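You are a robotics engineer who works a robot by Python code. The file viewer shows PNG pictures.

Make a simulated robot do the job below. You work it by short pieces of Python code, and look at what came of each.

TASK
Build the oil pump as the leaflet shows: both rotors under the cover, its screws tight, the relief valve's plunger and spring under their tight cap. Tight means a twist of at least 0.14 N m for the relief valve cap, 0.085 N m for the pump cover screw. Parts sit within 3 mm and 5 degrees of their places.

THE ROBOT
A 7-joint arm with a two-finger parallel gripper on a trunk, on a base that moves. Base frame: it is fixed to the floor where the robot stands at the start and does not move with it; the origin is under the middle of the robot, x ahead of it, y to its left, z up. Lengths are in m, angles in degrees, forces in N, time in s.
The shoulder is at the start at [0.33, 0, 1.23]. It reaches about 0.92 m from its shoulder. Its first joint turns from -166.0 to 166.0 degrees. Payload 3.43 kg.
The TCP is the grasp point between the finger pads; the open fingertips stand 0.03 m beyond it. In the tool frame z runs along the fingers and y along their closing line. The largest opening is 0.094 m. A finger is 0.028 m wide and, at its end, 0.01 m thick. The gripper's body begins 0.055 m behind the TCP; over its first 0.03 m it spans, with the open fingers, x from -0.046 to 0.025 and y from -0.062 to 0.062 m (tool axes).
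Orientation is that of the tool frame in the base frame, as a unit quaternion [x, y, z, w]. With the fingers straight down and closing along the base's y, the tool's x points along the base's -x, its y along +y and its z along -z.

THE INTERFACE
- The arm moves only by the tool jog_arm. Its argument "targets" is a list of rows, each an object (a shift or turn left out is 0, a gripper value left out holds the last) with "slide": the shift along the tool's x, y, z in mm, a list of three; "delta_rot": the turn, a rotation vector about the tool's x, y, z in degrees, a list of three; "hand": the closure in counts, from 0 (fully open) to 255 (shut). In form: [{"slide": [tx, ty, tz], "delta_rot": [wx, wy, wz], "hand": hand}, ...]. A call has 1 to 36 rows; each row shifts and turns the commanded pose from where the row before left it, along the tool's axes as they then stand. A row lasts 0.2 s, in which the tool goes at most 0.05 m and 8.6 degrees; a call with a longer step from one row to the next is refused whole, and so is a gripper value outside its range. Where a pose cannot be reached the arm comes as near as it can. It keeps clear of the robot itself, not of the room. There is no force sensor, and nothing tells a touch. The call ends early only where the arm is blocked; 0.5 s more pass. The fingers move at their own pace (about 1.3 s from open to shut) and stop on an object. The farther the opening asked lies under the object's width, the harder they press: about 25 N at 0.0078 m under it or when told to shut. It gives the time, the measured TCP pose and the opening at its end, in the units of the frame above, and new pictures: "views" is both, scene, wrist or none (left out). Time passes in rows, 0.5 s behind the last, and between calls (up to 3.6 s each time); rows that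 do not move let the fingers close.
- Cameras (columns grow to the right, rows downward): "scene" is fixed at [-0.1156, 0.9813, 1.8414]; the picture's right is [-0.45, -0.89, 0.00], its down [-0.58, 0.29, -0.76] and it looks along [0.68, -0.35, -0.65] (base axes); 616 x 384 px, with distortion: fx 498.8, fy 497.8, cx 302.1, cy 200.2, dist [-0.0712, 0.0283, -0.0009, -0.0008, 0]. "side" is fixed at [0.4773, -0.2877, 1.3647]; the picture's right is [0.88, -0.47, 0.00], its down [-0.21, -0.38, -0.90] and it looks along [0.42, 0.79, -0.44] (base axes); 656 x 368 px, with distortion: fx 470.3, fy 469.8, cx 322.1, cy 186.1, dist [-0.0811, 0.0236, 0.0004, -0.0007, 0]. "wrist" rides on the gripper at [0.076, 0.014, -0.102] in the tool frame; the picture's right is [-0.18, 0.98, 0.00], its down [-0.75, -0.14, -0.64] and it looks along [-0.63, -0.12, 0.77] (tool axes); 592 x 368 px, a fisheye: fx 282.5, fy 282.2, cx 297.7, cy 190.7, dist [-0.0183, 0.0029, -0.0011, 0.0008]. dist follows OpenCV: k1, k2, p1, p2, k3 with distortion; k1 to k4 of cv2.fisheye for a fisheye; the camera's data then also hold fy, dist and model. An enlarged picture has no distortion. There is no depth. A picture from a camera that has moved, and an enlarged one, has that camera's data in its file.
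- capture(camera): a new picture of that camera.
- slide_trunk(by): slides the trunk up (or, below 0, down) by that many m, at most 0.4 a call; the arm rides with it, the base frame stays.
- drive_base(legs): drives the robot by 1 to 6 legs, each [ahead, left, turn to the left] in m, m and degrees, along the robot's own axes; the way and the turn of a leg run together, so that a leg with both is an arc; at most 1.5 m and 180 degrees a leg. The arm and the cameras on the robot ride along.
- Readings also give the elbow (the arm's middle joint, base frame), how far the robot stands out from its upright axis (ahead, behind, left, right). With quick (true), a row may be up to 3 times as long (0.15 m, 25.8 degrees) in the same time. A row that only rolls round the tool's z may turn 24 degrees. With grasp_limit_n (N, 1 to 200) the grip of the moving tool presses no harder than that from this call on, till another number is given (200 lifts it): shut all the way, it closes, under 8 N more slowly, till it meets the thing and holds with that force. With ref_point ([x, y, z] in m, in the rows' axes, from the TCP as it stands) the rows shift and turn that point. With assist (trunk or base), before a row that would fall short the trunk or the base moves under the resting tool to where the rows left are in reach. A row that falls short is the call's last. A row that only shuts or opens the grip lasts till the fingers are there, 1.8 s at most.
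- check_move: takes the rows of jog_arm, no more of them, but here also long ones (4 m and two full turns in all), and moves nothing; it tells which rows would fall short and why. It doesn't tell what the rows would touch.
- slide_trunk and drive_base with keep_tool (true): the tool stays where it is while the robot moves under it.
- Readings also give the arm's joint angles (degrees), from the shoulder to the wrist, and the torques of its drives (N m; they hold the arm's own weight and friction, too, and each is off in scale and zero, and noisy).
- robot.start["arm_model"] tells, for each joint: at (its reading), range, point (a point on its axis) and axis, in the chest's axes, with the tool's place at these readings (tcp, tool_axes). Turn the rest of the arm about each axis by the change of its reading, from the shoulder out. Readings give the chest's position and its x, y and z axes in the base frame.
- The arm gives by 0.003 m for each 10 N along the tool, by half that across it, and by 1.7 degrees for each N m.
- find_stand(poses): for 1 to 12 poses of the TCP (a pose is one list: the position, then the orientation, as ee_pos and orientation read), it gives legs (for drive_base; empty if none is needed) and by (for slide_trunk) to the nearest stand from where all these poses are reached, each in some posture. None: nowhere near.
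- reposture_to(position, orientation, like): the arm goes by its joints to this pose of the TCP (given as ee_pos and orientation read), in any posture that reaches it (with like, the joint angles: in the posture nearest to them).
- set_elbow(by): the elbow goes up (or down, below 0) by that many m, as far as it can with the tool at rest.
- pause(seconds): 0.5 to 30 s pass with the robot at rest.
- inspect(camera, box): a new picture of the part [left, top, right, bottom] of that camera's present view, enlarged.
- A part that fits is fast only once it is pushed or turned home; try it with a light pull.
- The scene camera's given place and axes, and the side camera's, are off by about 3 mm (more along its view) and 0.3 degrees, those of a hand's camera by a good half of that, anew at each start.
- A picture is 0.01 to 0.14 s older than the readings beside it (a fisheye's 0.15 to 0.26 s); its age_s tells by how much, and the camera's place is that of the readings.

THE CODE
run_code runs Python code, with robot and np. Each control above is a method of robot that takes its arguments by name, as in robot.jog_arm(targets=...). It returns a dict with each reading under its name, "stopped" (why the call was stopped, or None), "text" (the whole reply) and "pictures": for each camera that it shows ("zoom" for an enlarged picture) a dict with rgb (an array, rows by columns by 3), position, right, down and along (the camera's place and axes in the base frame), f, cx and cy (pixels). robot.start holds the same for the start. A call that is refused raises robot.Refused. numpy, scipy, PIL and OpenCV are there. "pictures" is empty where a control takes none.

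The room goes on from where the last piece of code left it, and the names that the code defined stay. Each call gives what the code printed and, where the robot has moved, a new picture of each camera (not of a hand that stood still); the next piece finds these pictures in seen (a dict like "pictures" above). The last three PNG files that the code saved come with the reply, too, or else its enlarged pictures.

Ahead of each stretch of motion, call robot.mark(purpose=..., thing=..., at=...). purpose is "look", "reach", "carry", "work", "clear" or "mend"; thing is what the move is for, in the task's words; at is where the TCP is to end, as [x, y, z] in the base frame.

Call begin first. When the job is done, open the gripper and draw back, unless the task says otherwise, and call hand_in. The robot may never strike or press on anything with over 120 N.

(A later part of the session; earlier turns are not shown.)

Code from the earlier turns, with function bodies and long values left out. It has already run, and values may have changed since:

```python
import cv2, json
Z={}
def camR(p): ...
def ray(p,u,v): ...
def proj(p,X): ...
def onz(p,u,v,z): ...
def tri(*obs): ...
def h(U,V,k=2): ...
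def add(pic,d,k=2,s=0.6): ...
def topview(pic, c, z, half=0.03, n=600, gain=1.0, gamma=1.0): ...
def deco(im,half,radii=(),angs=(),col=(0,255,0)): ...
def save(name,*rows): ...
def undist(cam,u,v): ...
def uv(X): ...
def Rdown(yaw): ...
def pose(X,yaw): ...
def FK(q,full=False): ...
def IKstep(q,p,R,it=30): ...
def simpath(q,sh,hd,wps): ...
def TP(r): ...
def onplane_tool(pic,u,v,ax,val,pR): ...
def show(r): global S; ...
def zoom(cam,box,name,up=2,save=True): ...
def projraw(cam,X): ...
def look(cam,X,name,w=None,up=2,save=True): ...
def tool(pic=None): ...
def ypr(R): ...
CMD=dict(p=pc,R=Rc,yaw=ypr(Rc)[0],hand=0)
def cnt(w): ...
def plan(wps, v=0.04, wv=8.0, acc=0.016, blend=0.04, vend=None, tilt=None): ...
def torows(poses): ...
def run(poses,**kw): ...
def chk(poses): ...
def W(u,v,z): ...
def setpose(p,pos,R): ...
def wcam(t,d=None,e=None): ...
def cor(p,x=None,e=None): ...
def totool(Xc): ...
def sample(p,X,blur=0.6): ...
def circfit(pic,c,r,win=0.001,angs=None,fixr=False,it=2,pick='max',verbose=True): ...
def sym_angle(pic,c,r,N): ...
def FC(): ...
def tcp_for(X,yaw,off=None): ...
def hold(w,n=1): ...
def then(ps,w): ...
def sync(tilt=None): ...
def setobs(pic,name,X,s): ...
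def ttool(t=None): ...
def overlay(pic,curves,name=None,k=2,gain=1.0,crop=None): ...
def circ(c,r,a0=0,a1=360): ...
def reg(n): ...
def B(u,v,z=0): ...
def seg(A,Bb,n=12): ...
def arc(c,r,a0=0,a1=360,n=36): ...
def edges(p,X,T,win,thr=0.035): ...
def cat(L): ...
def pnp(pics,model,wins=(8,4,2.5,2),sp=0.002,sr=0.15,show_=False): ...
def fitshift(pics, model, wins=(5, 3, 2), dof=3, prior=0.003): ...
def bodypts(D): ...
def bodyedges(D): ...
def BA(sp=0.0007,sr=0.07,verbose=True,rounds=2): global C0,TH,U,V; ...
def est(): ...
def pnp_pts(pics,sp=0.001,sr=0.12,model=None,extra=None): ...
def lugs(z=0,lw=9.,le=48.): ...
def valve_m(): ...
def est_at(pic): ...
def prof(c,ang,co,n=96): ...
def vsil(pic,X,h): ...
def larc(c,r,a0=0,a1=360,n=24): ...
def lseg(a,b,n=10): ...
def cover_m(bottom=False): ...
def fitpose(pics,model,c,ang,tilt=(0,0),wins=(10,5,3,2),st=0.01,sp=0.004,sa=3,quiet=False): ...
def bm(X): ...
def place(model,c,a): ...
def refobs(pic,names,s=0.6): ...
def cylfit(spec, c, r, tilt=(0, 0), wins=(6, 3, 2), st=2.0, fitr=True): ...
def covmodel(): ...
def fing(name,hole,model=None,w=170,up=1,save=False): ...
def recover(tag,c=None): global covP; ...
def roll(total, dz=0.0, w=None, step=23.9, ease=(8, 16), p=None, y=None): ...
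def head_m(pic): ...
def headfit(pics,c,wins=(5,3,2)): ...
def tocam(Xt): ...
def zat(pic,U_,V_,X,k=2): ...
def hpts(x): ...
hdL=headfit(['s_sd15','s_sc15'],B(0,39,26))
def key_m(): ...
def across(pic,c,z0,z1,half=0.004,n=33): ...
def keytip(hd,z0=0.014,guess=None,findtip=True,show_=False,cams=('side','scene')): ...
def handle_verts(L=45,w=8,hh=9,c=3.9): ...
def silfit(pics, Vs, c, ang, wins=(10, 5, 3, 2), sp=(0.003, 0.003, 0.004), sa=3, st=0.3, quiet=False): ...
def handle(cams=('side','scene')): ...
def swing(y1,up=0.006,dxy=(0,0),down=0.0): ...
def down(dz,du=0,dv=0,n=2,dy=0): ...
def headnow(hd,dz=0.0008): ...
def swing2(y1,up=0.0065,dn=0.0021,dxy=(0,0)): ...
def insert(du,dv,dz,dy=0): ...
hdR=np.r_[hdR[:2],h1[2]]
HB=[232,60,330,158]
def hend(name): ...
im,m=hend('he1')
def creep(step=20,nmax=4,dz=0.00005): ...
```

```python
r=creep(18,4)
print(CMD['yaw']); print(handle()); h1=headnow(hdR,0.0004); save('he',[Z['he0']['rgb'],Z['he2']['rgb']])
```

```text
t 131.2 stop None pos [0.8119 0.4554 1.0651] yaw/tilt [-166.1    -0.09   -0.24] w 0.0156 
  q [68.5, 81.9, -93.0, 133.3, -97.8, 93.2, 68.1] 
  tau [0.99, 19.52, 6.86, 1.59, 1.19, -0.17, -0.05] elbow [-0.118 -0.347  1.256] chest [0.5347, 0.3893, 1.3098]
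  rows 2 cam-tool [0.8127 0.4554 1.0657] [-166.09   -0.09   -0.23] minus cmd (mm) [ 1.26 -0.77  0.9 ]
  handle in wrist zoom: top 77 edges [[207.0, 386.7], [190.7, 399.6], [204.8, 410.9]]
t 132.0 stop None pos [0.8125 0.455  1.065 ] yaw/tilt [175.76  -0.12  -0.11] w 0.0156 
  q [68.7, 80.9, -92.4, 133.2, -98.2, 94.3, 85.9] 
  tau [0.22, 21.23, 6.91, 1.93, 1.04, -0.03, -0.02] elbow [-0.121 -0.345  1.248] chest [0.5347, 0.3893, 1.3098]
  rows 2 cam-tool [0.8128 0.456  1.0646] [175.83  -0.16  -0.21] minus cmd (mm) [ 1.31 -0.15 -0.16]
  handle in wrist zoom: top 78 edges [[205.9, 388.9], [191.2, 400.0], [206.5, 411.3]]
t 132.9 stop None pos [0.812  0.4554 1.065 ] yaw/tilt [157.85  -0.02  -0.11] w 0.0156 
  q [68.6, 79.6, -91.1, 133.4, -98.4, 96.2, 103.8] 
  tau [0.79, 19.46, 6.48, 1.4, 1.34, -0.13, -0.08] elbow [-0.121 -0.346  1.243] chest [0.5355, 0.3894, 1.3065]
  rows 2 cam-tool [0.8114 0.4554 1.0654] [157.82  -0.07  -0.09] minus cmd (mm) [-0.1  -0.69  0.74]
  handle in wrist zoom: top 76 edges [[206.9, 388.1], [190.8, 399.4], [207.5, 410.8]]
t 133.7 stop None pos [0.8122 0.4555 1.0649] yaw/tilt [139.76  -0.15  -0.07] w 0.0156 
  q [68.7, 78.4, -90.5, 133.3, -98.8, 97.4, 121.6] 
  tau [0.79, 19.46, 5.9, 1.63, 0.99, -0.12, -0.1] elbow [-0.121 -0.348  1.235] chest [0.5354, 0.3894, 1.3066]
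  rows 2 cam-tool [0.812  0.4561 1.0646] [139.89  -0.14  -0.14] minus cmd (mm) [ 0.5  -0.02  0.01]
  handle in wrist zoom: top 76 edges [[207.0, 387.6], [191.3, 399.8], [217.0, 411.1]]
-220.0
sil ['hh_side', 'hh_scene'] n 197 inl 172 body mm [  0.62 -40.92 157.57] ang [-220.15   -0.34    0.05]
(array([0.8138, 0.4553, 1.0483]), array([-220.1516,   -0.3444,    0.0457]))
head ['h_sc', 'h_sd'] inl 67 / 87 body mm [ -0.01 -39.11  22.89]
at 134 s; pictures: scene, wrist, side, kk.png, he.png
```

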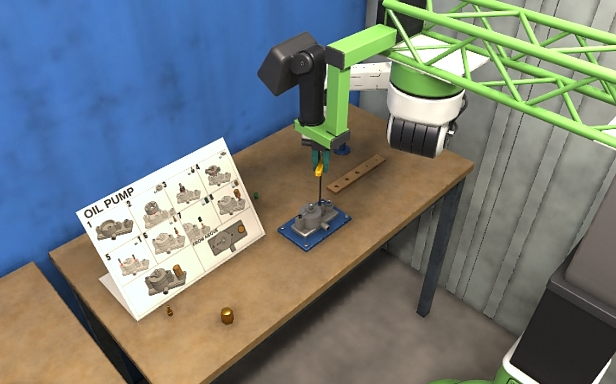

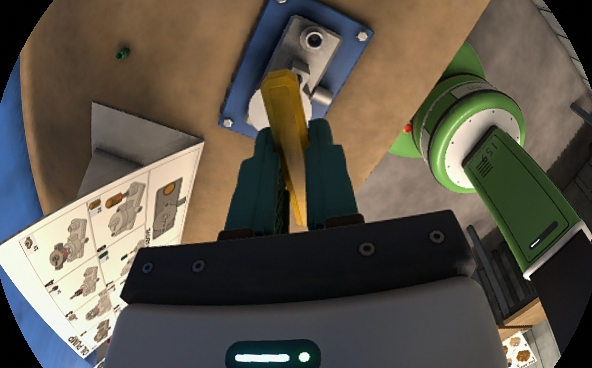

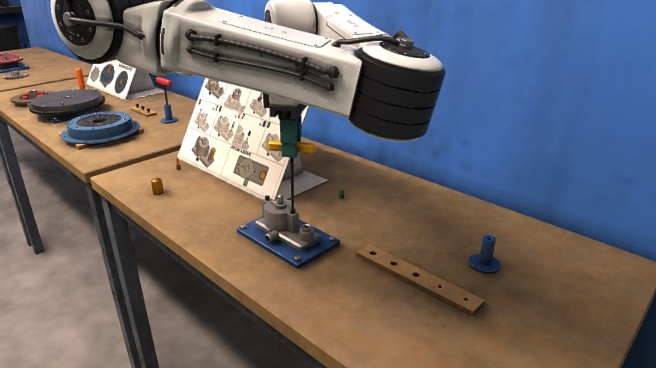

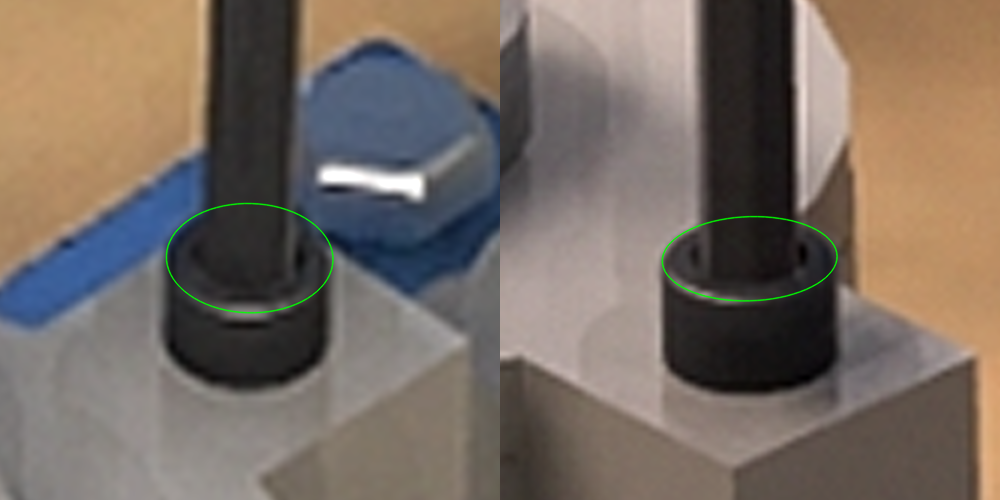

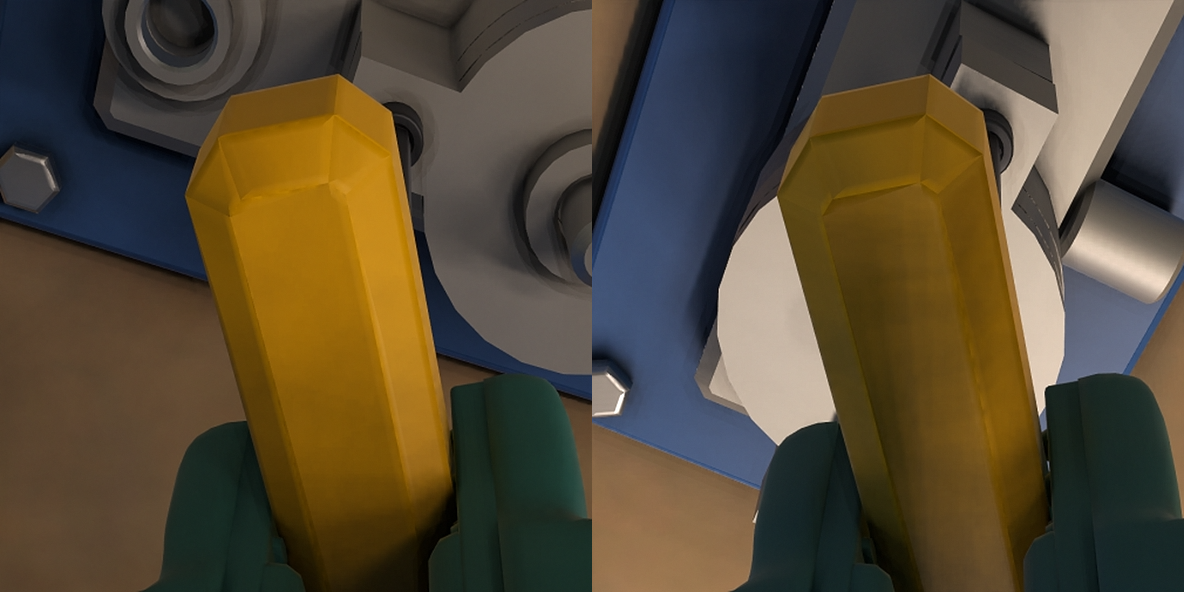

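```python
def creep(step=20,nmax=4,dz=0.00005):
    for i in range(nmax):
        p=CMD['p']; y=CMD['yaw']
        r=run([(p-[0,0,dz/2],y-step/2,None),(p-[0,0,dz],y-step,None)])
        im,m=hend('he2'); ys=np.where(m.any(1))[0]; xl=np.mean([np.where(m[yy])[0][0] for yy in range(ys[0]+115,ys[0]+160)])
        if abs(xl-191)>7 or r['grip_width']>0.0160 or r['stopped']: break
    return r
chk(roll(60))
r=creep(18,3)
print(CMD['yaw']); print(handle()); h1=headnow(hdR,0.0005); save('he',[Z['he0']['rgb'],Z['he2']['rgb']])
```

```text
5 would fall short: row 5 (row 5: joint 6, 7 at its end (1 is at the shoulder); short by 0.002 m and 4.0 degrees; another posture of the arm reaches the last pose; with assist the robot looks for a place from which the rows are in reach)
t 134.4 stop None pos [0.8121 0.4557 1.0648] yaw/tilt [122.1   -0.21  -0.15] w 0.0156 
  q [68.6, 79.7, -91.4, 133.3, -98.4, 95.8, 139.5] 
  tau [1.03, 19.7, 6.36, 1.56, 1.1, -0.11, 0.16] elbow [-0.118 -0.345  1.241] chest [0.5354, 0.3892, 1.3079]
  rows 2 cam-tool [0.8131 0.4564 1.0649] [122.14  -0.27  -0.05] minus cmd (mm) [1.68 0.22 0.31]
  handle in wrist zoom: top 76 edges [[208.5, 389.3], [190.8, 398.2], [204.8, 409.8]]
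t 135.4 stop None pos [0.8115 0.4579 1.0656] yaw/tilt [104.38  -0.16  -0.02] w 0.0161 
  q [68.6, 78.6, -90.8, 133.4, -98.9, 97.1, 157.2] 
  tau [1.6, 19.85, 7.07, 1.18, 1.13, -0.07, 0.2] elbow [-0.123 -0.346  1.233] chest [0.5354, 0.3892, 1.3079]
  rows 2 cam-tool [0.8118 0.4563 1.0643] [104.44  -0.09  -0.02] minus cmd (mm) [ 0.34  0.11 -0.19]
  handle in wrist zoom: top 80 edges [[194.7, 383.2], [178.4, 387.8], [194.1, 400.7]]
-256.0
sil ['hh_side', 'hh_scene'] n 154 inl 118 body mm [ -0.01 -40.26 157.64] ang [-254.26    0.01   -0.1 ]
(array([0.813 , 0.4557, 1.0484]), array([-254.2632,    0.0116,   -0.1002]))
head ['h_sc', 'h_sd'] inl 74 / 85 body mm [ -0.   -39.11  22.86]
at 135 s; pictures: scene, wrist, side, kk.png, he.png
```

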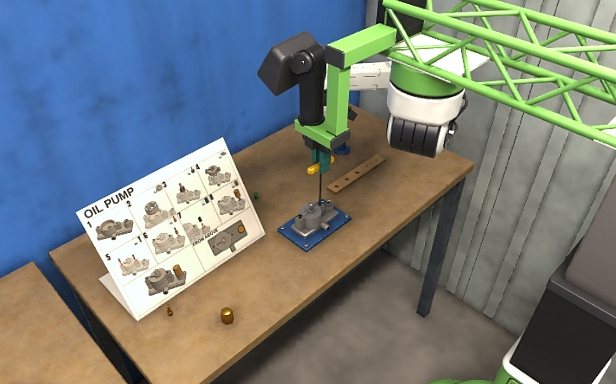

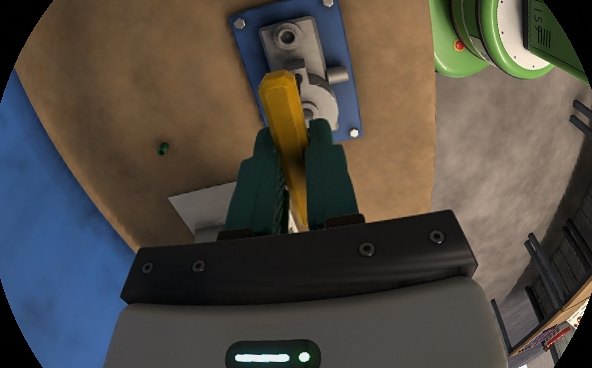

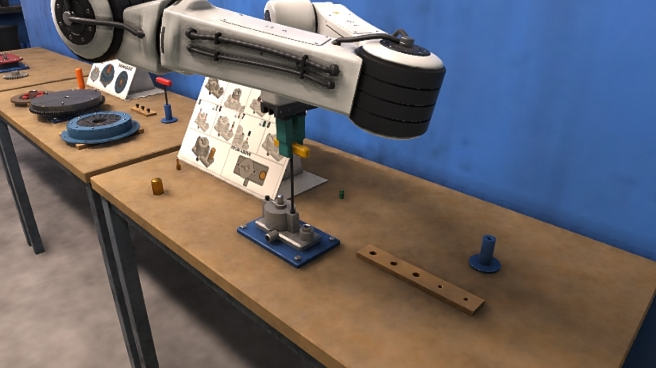

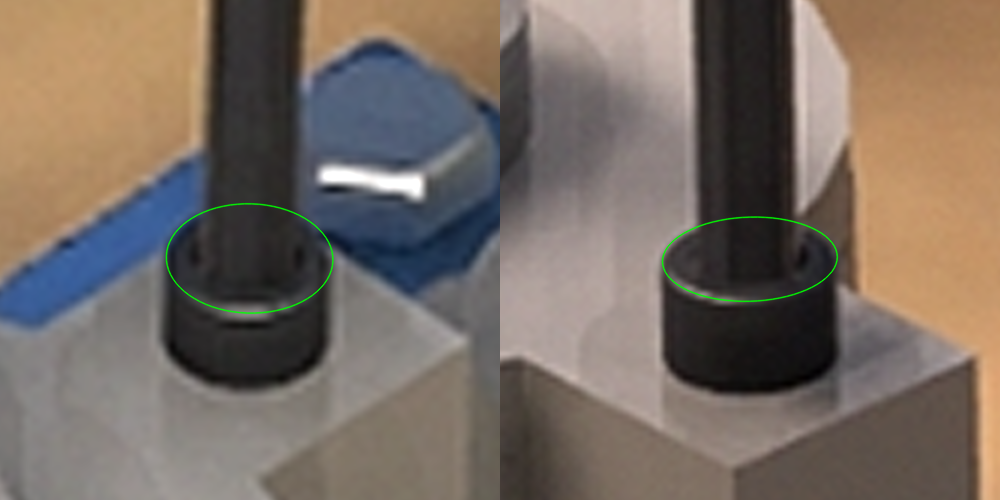

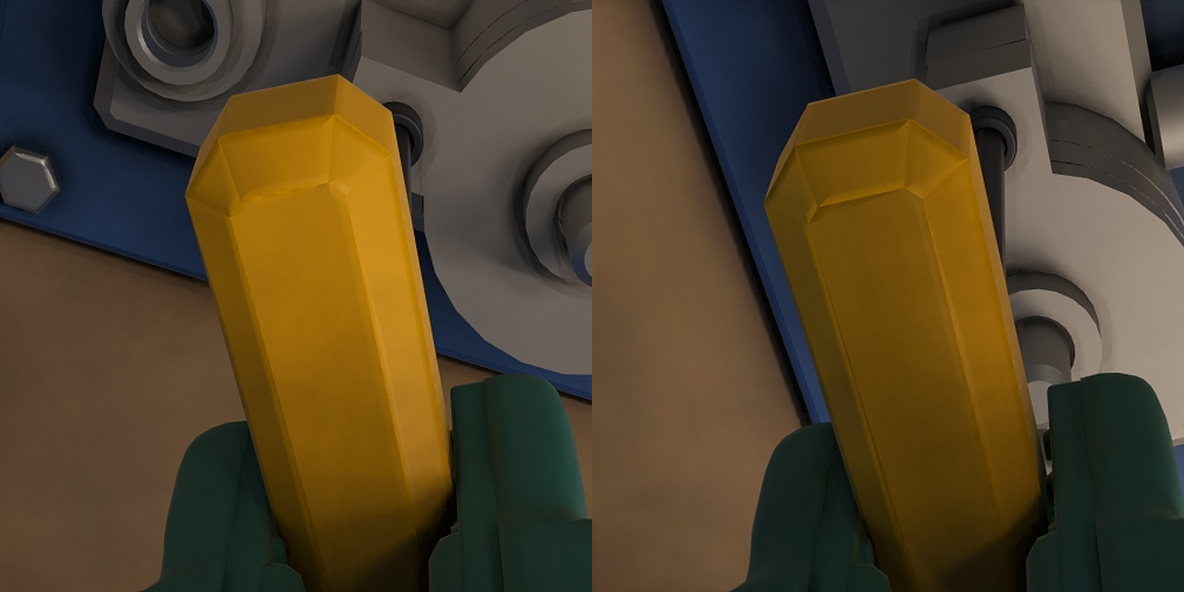

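```python
p=CMD['p'].copy(); y=CMD['yaw']; print(p,y)
tgt=np.r_[hdL[:2]+[-0.0012,-0.0006],1.0755]
ps=[(p,y+4,None),(p+[0,0,0.0005],y+8,None),(p+[0,0,0.003],y+9,None),(p+[0,0,0.008],y+10,None)]
# arch over the shaft while the hand swings back
rr=roll(-(73-(y+10)),p=p,y=y+10,ease=(10,18)); n=len(rr)
for i,(X,yy,w) in enumerate(rr):
    k=(i+1)/n; a=np.clip((k-0.12)/0.7,0,1); a=a*a*(3-2*a)
    z=np.interp(k,[0,0.12,0.25,0.4,0.55,0.7,0.85,1],[p[2]+0.008,p[2]+0.022,p[2]+0.033,p[2]+0.037,p[2]+0.037,p[2]+0.031,p[2]+0.021,tgt[2]+0.002])
    ps.append((np.r_[p[:2]+(tgt[:2]-p[:2])*a,z],yy,None))
ps.append((tgt,73,None))
for X,yy,w in ps: print(np.round(bm(X)-[0,0,bm(p)[2]-19.9],1),round(yy))
chk(ps)
```

```text
[0.8115 0.4561 1.0645] -256.0
[ -1.4 -39.4  19.9] -252
[ -1.4 -39.4  20.4] -248
[ -1.4 -39.4  22.9] -247
[ -1.4 -39.4  27.9] -246
[ -1.4 -39.4  35.2] -237
[ -1.4 -39.4  42.3] -220
[ -1.4 -37.3  47.6] -198
[ -1.4 -32.3  52.9] -175
[ -1.4 -24.9  54.6] -153
[ -1.3 -15.8  56.2] -131
[-1.3 -5.7 56.9] -109
[-1.3  4.7 56.9] -86
[-1.3 14.9 56.4] -64
[-1.3 24.  53.9] -42
[-1.3 31.5 51.4] -20
[-1.3 36.6 47.6] 2
[-1.3 38.8 43.4] 25
[-1.3 38.8 39.6] 47
[-1.3 38.8 36.2] 64
[-1.3 38.8 32.9] 73
[-1.3 38.8 30.9] 73
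21 every row is in reach
at 135 s; pictures: scene, wrist, side
```

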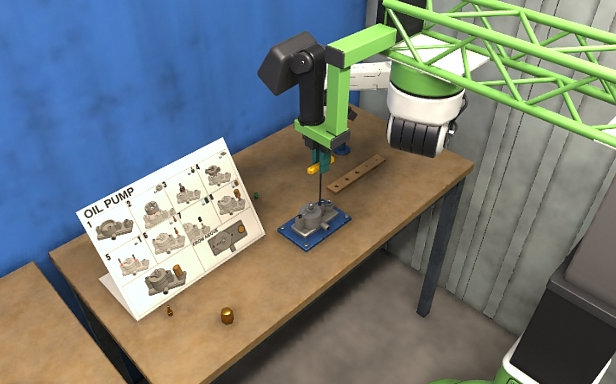

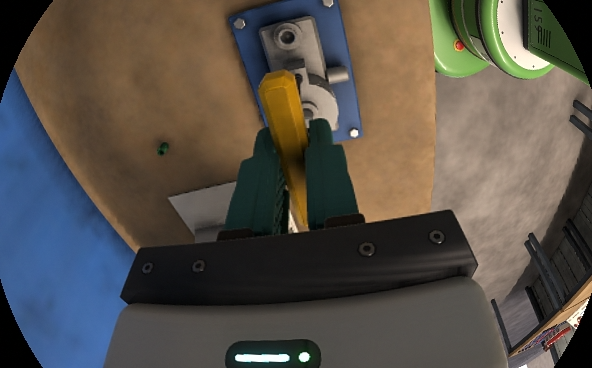

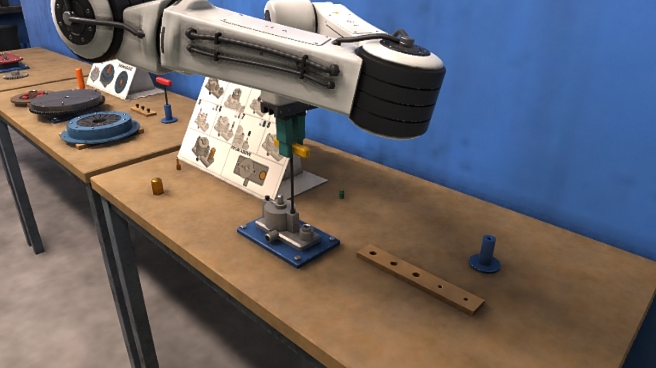

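```python
robot.mark(purpose='carry',thing='hex key to the second pump cover screw',at=[float(a) for a in tgt])
r=run(ps,grasp_limit_n=200)
print(handle()); keytip(hdL,z0=0.016,findtip=False,show_=True); im,m=hend('he3')
```

```text
Traceback (most recent call last):
  File "code105", line 2, in <module>
    r=run(ps,grasp_limit_n=200)
  File "code22", line 55, in run
    r=robot.jog_arm(targets=rows,**kw); CMD.update(new); show(r)
Refused: row 5 steps farther than a row can; nothing moved
at 135 s; pictures: scene, wrist, side
```

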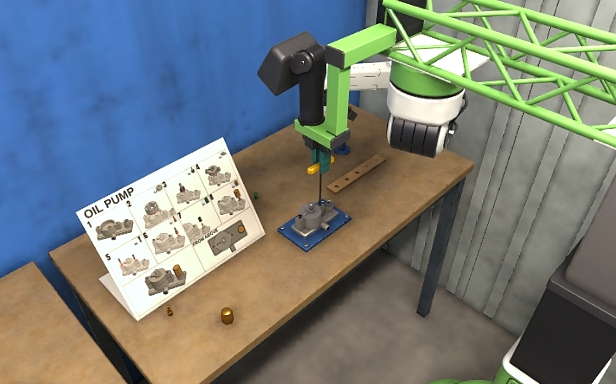

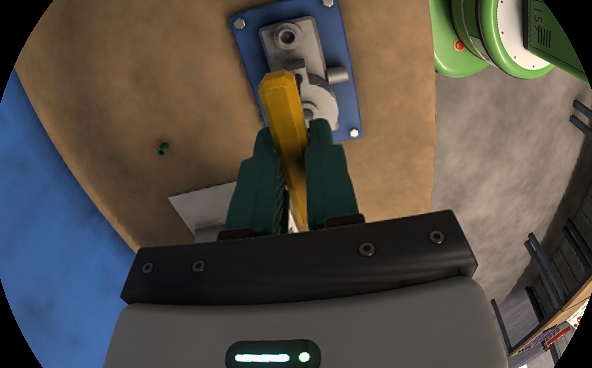

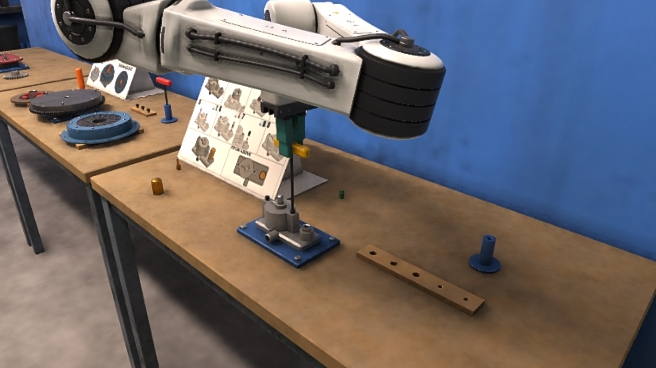

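```python
p=CMD['p'].copy(); y=CMD['yaw']
ps=[(p,y+4,None),(p+[0,0,0.0005],y+8,None),(p+[0,0,0.003],y+9,None),(p+[0,0,0.008],y+10,None),(p+[0,0,0.014],y+18,None)]
n=11; y1=73-8.4*(n-1)-4; q=ps[-1][0]; y0=y+18
m_=int(np.ceil((y1-y0-32)/23.9)); st=np.r_[16,np.full(m_,(y1-y0-32)/m_),16]
for yy in y0+np.cumsum(st): ps.append((q,yy,None))
for i in range(n):
    k=(i+1)/n; a=np.clip((k-0.05)/0.75,0,1); a=a*a*(3-2*a)
    z=np.interp(k,[0,0.1,0.25,0.4,0.55,0.7,0.85,1],[q[2],p[2]+0.023,p[2]+0.034,p[2]+0.037,p[2]+0.036,p[2]+0.029,p[2]+0.018,tgt[2]])
    ps.append((np.r_[p[:2]+(tgt[:2]-p[:2])*a,z],min(73,y1+8.4*(i+1)),None))
for X,yy,w in ps: print(np.round(bm(X)-[0,0,bm(p)[2]-19.9],1),round(yy))
chk(ps)
robot.mark(purpose='carry',thing='hex key to the second pump cover screw',at=[float(a) for a in tgt])
r=run(ps,grasp_limit_n=200)
print(handle()); keytip(hdL,z0=0.016,findtip=False,show_=True); im,m=hend('he3')
```

```text
[ -1.4 -39.4  19.9] -252
[ -1.4 -39.4  20.4] -248
[ -1.4 -39.4  22.9] -247
[ -1.4 -39.4  27.9] -246
[ -1.4 -39.4  33.9] -238
[ -1.4 -39.4  33.9] -222
[ -1.4 -39.4  33.9] -198
[ -1.4 -39.4  33.9] -174
[ -1.4 -39.4  33.9] -150
[ -1.4 -39.4  33.9] -126
[ -1.4 -39.4  33.9] -103
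[ -1.4 -39.4  33.9] -79
[ -1.4 -39.4  33.9] -55
[ -1.4 -39.4  33.9] -31
[ -1.4 -39.4  33.9] -15
[ -1.4 -38.7  42.1] -7
[ -1.4 -33.   48.9] 2
[ -1.4 -22.8  54.4] 10
[-1.3 -9.8 56.2] 19
[-1.3  4.3 56.5] 27
[-1.3 17.9 55.9] 35
[-1.3 29.3 51.9] 44
[-1.3 36.8 46.9] 52
[-1.3 38.8 40.2] 61
[-1.3 38.8 35.1] 69
[-1.3 38.8 30.9] 73
26 every row is in reach
t 141.0 stop None pos [0.7892 0.5308 1.0748] yaw/tilt [73.17  0.16 -0.02] w 0.0152 
  q [51.6, 91.5, -95.2, 132.4, -92.3, 85.3, -154.9] 
  tau [0.59, 20.5, 6.89, 0.82, 1.34, -0.17, -0.08] elbow [-0.026 -0.291  1.308] chest [0.5355, 0.3893, 1.3027]
  rows 26 cam-tool [0.7895 0.5303 1.0755] [73.16  0.07  0.  ] minus cmd (mm) [ 1.7  -0.39  0.01]
sil ['hh_side', 'hh_scene'] n 179 inl 162 body mm [  0.24  37.9  167.92] ang [73.12 -0.17 -0.08]
(array([0.7895, 0.5302, 1.0587]), array([73.1181, -0.1721, -0.0793]))
cyl ['kk_sd', 'kk_sc'] n 96 inl 96 body mm [ 0.24 38.68 25.93] lean [-0.06 -0.28] r 2.46
   key axis minus socket (u,v) mm [ 0.18 -0.35] tip above head mm None
  handle in wrist zoom: top 81 edges [[207.2, 397.2], [191.7, 406.3], [205.7, 417.5]]
at 141 s; pictures: scene, wrist, side, kk.png
```

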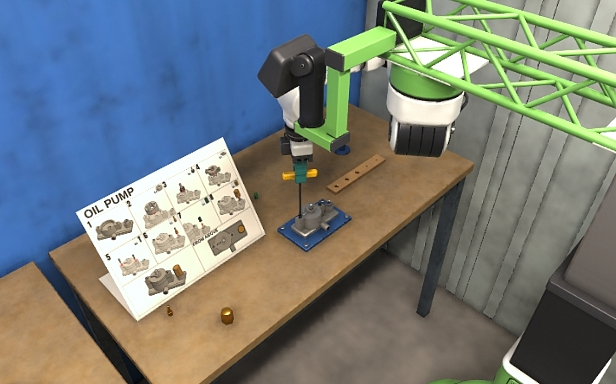

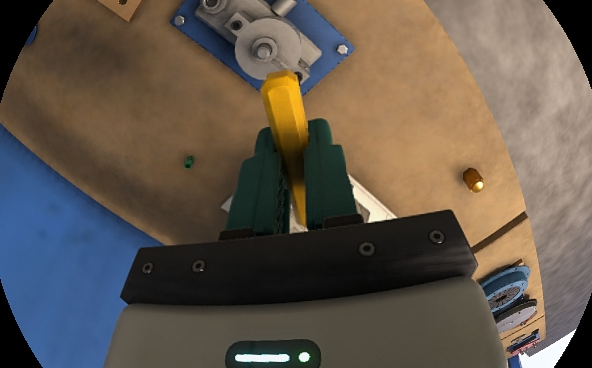

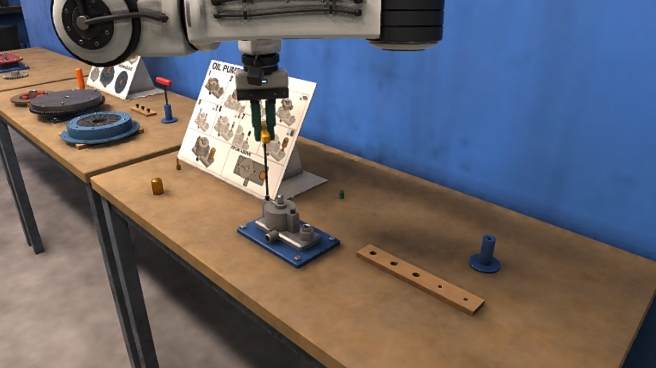

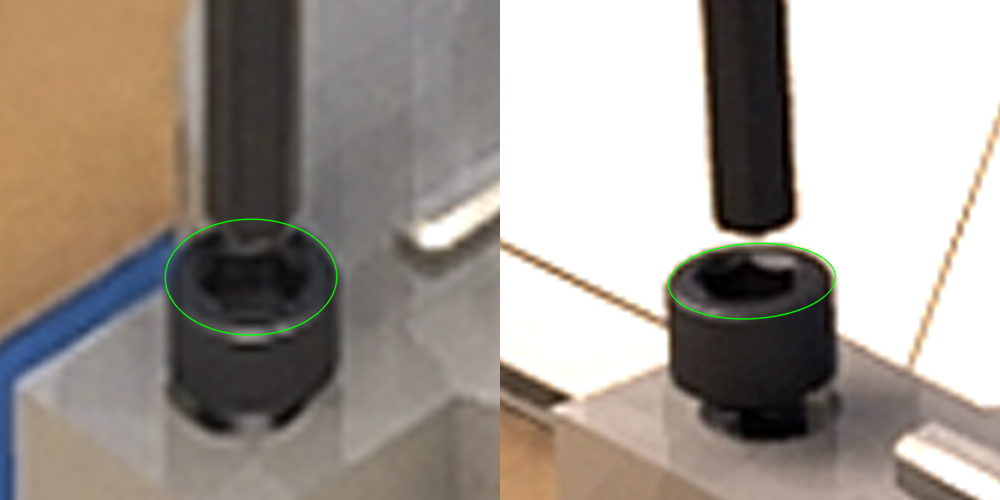

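```python
robot.mark(purpose='work',thing='pump cover screw',at=[float(a) for a in CMD['p']-[0,0,0.007]])
r=run(down(3.2,-0.1,0.15,n=2))
hc,ha=handle(); keytip(hdL,z0=0.016,findtip=False,show_=True); print('tip above',bm(hc)[2]-137.75-bm(hdL)[2])
```

```text
t 141.8 stop None pos [0.7877 0.53   1.0723] yaw/tilt [72.91  0.16 -0.02] w 0.0152 
  q [51.7, 91.3, -95.5, 132.5, -92.8, 85.1, -154.8] 
  tau [0.81, 20.08, 7.18, 0.98, 1.39, -0.21, -0.07] elbow [-0.027 -0.289  1.308] chest [0.5355, 0.3893, 1.3027]
  rows 2 cam-tool [0.7879 0.529  1.0734] [73.02  0.03  0.06] minus cmd (mm) [ 0.22 -1.8   1.14]
sil ['hh_side', 'hh_scene'] n 171 inl 153 body mm [ -0.26  37.16 165.27] ang [72.9  -0.22 -0.11]
cyl ['kk_sd', 'kk_sc'] n 96 inl 96 body mm [-0.22 38.06 25.93] lean [-0.08 -0.3 ] r 2.43
   key axis minus socket (u,v) mm [-0.28 -0.97] tip above head mm None
tip above 1.5831943014542915
at 142 s; pictures: scene, wrist, side, kk.png
```

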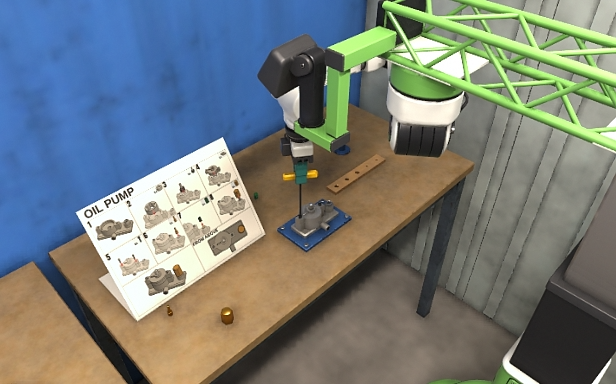

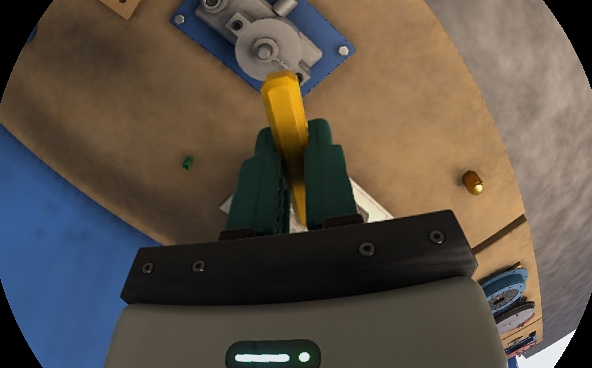

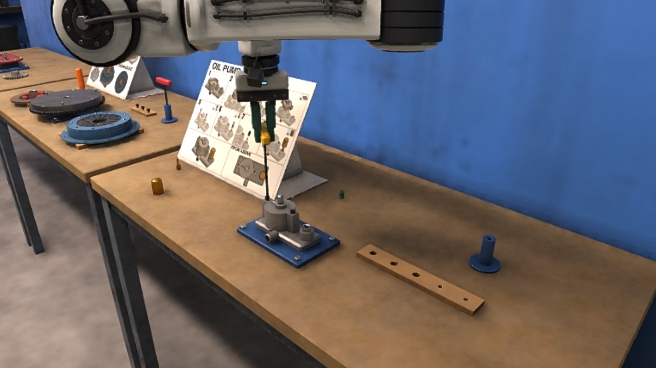

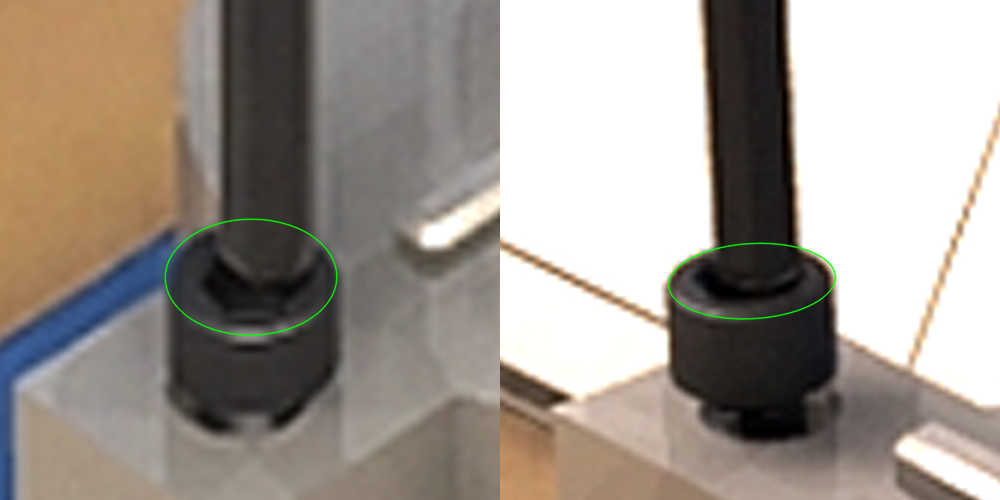

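```python
r=run(insert(0.25,0.85,4.3))
hc,ha=handle(); keytip(hdL,z0=0.016,findtip=False,show_=True); print('tip above',bm(hc)[2]-137.75-bm(hdL)[2]); chk(roll(309,dz=0.001))
```

```text
t 142.9 stop None pos [0.7892 0.5308 1.0678] yaw/tilt [72.91  0.16 -0.02] w 0.0152 
  q [51.3, 90.9, -96.2, 132.3, -93.4, 84.9, -154.6] 
  tau [0.19, 21.28, 7.3, 0.94, 1.52, -0.14, -0.02] elbow [-0.026 -0.289  1.308] chest [0.5355, 0.3892, 1.3027]
  rows 4 cam-tool [0.7877 0.531  1.0677] [72.88  0.12 -0.04] minus cmd (mm) [ 0.04 -0.67 -0.34]
sil ['hh_side', 'hh_scene'] n 178 inl 164 body mm [  0.03  38.63 160.87] ang [73.05 -0.2  -0.11]
cyl ['kk_sd', 'kk_sc'] n 96 inl 96 body mm [ 0.1  39.24 25.93] lean [-0.08 -0.27] r 2.48
   key axis minus socket (u,v) mm [0.04 0.2 ] tip above head mm None
tip above -2.816634104620384
15 every row is in reach
at 143 s; pictures: scene, wrist, side, kk.png
```

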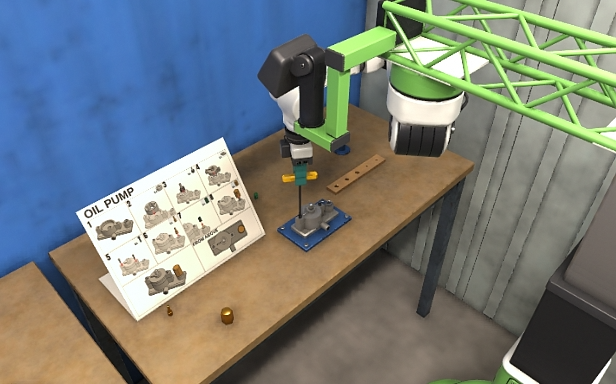

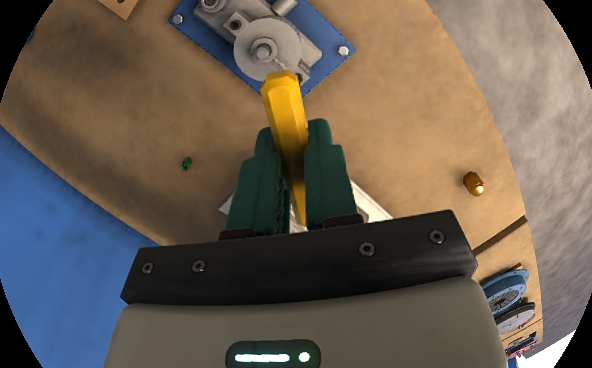

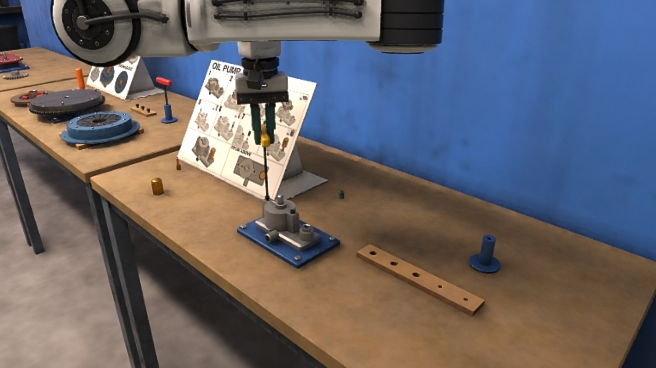

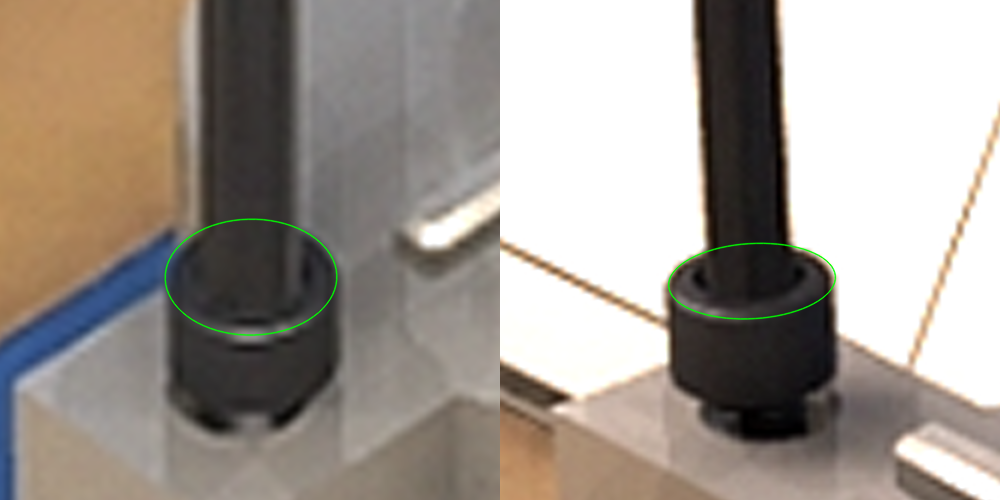

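```python
def stroke_swing(total=309,dz=0.001,up=0.0065,dn=0.0021):
    y0=CMD['yaw']; ps=roll(total,dz=dz); keep=dict(CMD)
    CMD.update(p=ps[-1][0],yaw=ps[-1][1]); ps2=swing2(y0,up,dn); CMD.update(keep)
    return ps+ps2
def mouth(hd,drop):
    look('scene',hd,'h_sc',save=False); look('side',hd,'h_sd',save=False)
    h1=headfit(['h_sc','h_sd'],hd-[0,0,drop]); hd=np.r_[hd[:2],h1[2]]
    hc,ha=handle(); off,_=keytip(hd,z0=0.016,findtip=False,show_=True); t=bm(hc)[2]-137.75-bm(hd)[2]; print('tip above',round(t,2))
    return hd,off,t
ps=stroke_swing(); chk(ps)
robot.mark(purpose='work',thing='pump cover screw',at=[float(a) for a in ps[-1][0]])
r=run(ps)
hdL,off,t=mouth(hdL,0.00083)
```

```text
35 every row is in reach
t 150.2 stop None pos [0.7894 0.5325 1.0715] yaw/tilt [73.01 -0.11  0.34] w 0.0152 
  q [51.4, 92.1, -95.9, 132.3, -92.3, 84.1, -154.9] 
  tau [0.64, 20.39, 6.62, 0.74, 1.3, -0.18, 0.02] elbow [-0.025 -0.282  1.311] chest [0.535, 0.3898, 1.3003]
  rows 35 cam-tool [0.7894 0.5319 1.0712] [72.95 -0.12  0.29] minus cmd (mm) [ 1.81  0.26 -0.21]
head ['h_sc', 'h_sd'] inl 66 / 89 body mm [-0.04 39.22 25.08]
sil ['hh_side', 'hh_scene'] n 173 inl 155 body mm [  0.72  39.16 163.86] ang [72.89 -0.29 -0.12]
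cyl ['kk_sd', 'kk_sc'] n 96 inl 96 body mm [ 0.38 40.61 25.08] lean [ 0.08 -0.53] r 2.42
   key axis minus socket (u,v) mm [0.32 1.58] tip above head mm None
tip above 1.03
at 150 s; pictures: scene, wrist, side, kk.png
```

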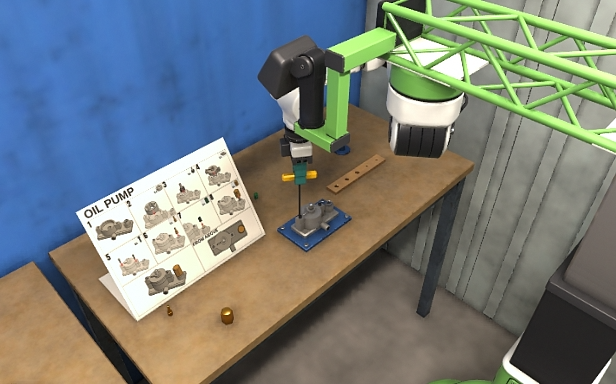

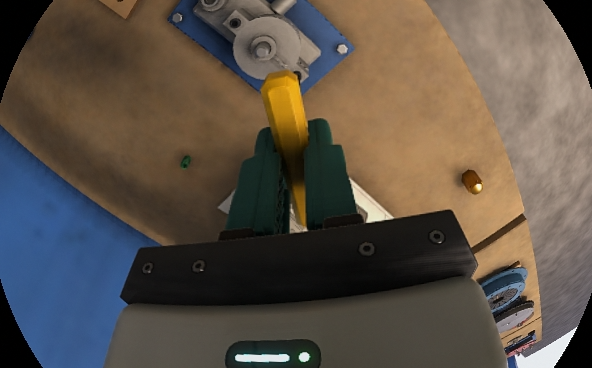

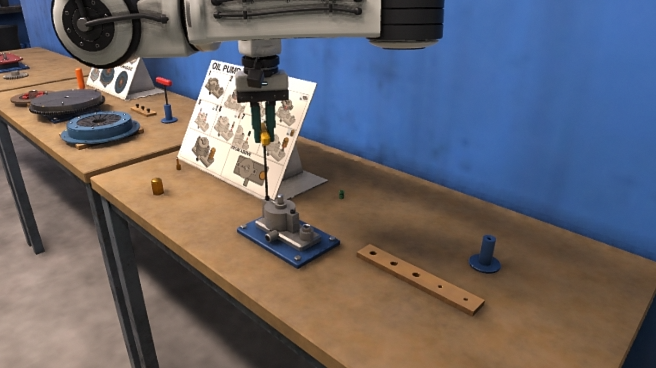

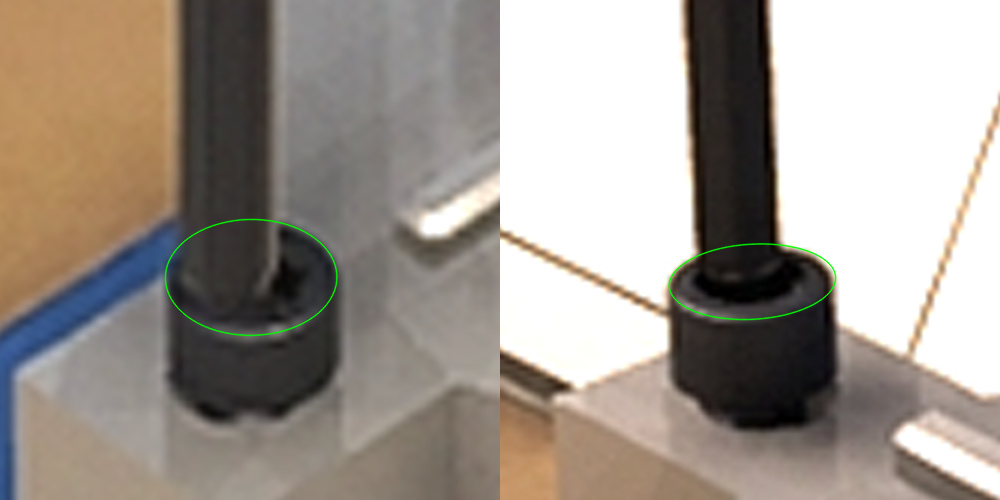

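```python
def sink(hd,off,t,depth=2.9,g=0.9):
    r=run(insert(-g*off[0],-g*(off[1]-0.1),t+depth+0.1))
    hc,ha=handle(); o,_=keytip(hd,z0=0.016,findtip=False,show_=True); t=bm(hc)[2]-137.75-bm(hd)[2]; print('tip above',round(t,2))
    return t<-2.0 and np.hypot(*o)<0.6
ok=sink(hdL,off,t); print(ok)
if ok:
    ps=stroke_swing(); robot.mark(purpose='work',thing='pump cover screw',at=[float(a) for a in ps[-1][0]])
    r=run(ps); hdL,off,t=mouth(hdL,0.00083)
```

```text
t 151.2 stop None pos [0.7888 0.5308 1.0669] yaw/tilt [72.91 -0.2   0.28] w 0.0152 
  q [51.7, 91.8, -96.5, 132.4, -92.9, 83.8, -154.9] 
  tau [0.48, 21.51, 6.43, 1.04, 1.6, -0.11, -0.04] elbow [-0.029 -0.293  1.307] chest [0.5351, 0.3898, 1.3003]
  rows 4 cam-tool [0.7881 0.5311 1.0683] [72.92 -0.08  0.18] minus cmd (mm) [0.38 0.77 0.89]
sil ['hh_side', 'hh_scene'] n 177 inl 166 body mm [ -0.21  37.55 160.  ] ang [72.98 -0.43 -0.12]
cyl ['kk_sd', 'kk_sc'] n 96 inl 96 body mm [-0.23 39.03 25.08] lean [-0.   -0.58] r 2.45
   key axis minus socket (u,v) mm [-0.3 -0. ] tip above head mm None
tip above -2.82
True
t 158.6 stop None pos [0.7897 0.5303 1.07  ] yaw/tilt [73.01  0.16 -0.02] w 0.0152 
  q [51.5, 91.8, -96.3, 132.4, -92.9, 84.2, -154.8] 
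  tau [0.54, 20.69, 7.12, 1.19, 1.49, -0.2, -0.21] elbow [-0.028 -0.287  1.31 ] chest [0.5345, 0.3898, 1.3029]
  rows 35 cam-tool [0.7886 0.5305 1.0689] [73.06 -0.02  0.03] minus cmd (mm) [ 0.84  0.17 -1.85]
head ['h_sc', 'h_sd'] inl 69 / 86 body mm [ 0.01 39.12 24.22]
sil ['hh_side', 'hh_scene'] n 175 inl 159 body mm [ -0.05  37.61 162.39] ang [73.01 -0.17 -0.11]
cyl ['kk_sd', 'kk_sc'] n 96 inl 96 body mm [ 0.05 38.38 24.22] lean [-0.05 -0.24] r 2.45
   key axis minus socket (u,v) mm [-0.01 -0.65] tip above head mm None
tip above 0.42
at 159 s; pictures: scene, wrist, side, kk.png
```

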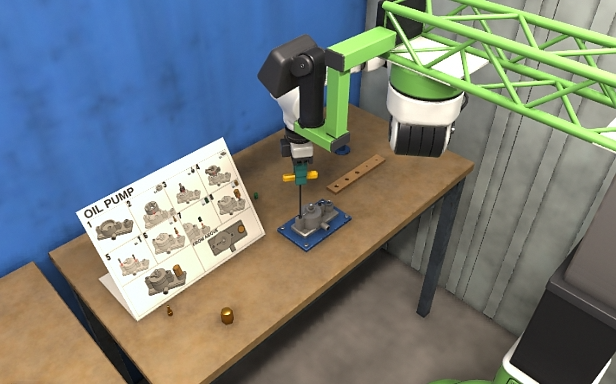

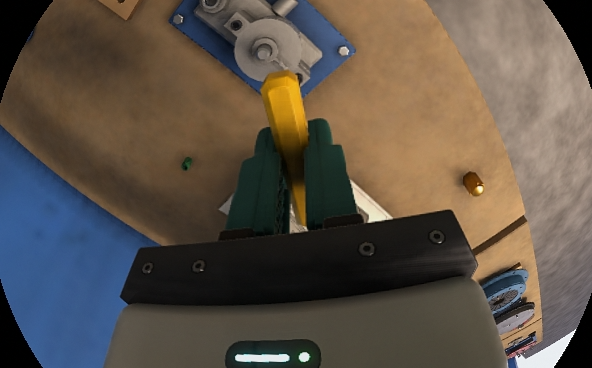

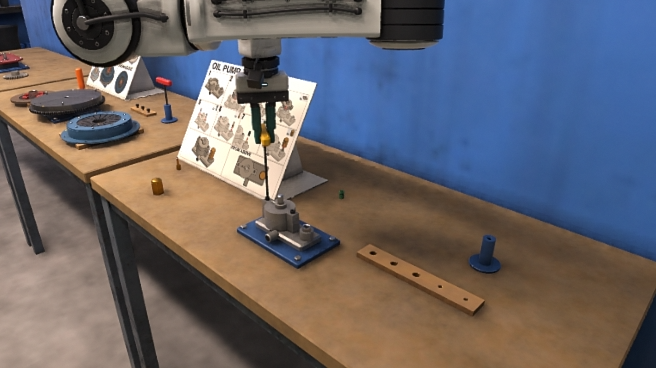

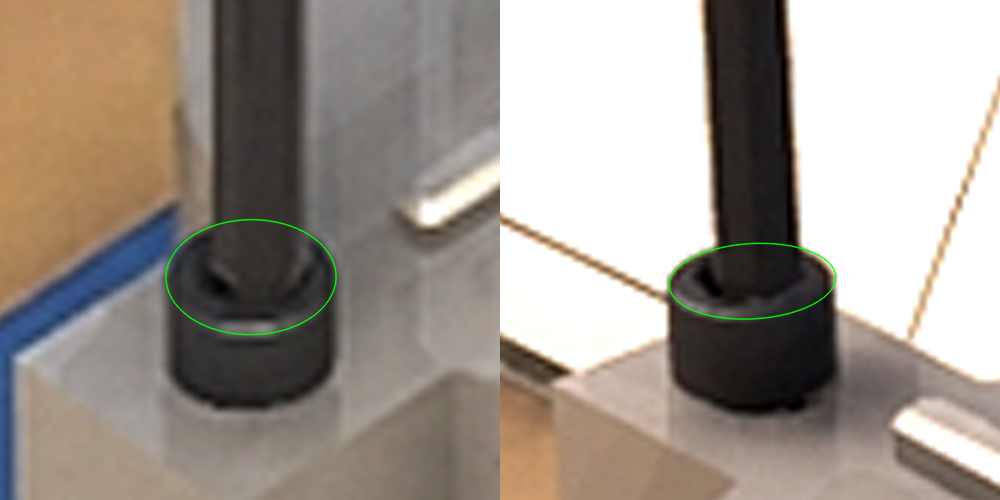

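```python
ok=sink(hdL,off,t,g=0.8); print(ok)
if ok:
    ps=stroke_swing(dn=0.0017); robot.mark(purpose='work',thing='pump cover screw',at=[float(a) for a in ps[-1][0]])
    r=run(ps); hdL,off,t=mouth(hdL,0.00083)
```

```text
t 159.7 stop None pos [0.7893 0.5316 1.0664] yaw/tilt [73.01  0.09  0.07] w 0.0152 
  q [51.3, 91.5, -96.8, 132.4, -93.4, 84.0, -154.6] 
  tau [0.04, 21.04, 6.68, 1.01, 1.35, -0.15, -0.06] elbow [-0.029 -0.288  1.305] chest [0.5345, 0.3897, 1.3029]
  rows 4 cam-tool [0.7885 0.5305 1.0659] [73.   -0.03 -0.04] minus cmd (mm) [ 0.91 -0.36 -1.4 ]
sil ['hh_side', 'hh_scene'] n 173 inl 154 body mm [ -0.24  38.29 159.11] ang [72.97 -0.18 -0.1 ]
cyl ['kk_sd', 'kk_sc'] n 96 inl 96 body mm [-0.05 39.1  24.22] lean [-0.07 -0.27] r 2.45
   key axis minus socket (u,v) mm [-0.11  0.06] tip above head mm None
tip above -2.86
True
t 166.9 stop None pos [0.7887 0.5311 1.0688] yaw/tilt [73.17  0.09  0.07] w 0.0152 
  q [51.4, 92.0, -96.5, 132.4, -92.7, 83.8, -154.8] 
  tau [0.84, 20.74, 7.0, 0.66, 1.3, -0.22, -0.05] elbow [-0.025 -0.29   1.311] chest [0.5346, 0.3898, 1.3026]
  rows 35 cam-tool [0.7884 0.5313 1.0689] [73.17 -0.02  0.03] minus cmd (mm) [ 0.79  0.46 -2.23]
head ['h_sc', 'h_sd'] inl 80 / 86 body mm [-0.14 39.1  23.59]
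sil ['hh_side', 'hh_scene'] n 176 inl 163 body mm [ -0.05  38.06 162.21] ang [73.05 -0.16 -0.11]
cyl ['kk_sd', 'kk_sc'] n 96 inl 96 body mm [-0.08 39.07 23.59] lean [-0.02 -0.34] r 2.45
   key axis minus socket (u,v) mm [-0.14  0.04] tip above head mm None
tip above 0.88
at 167 s; pictures: scene, wrist, side, kk.png
```

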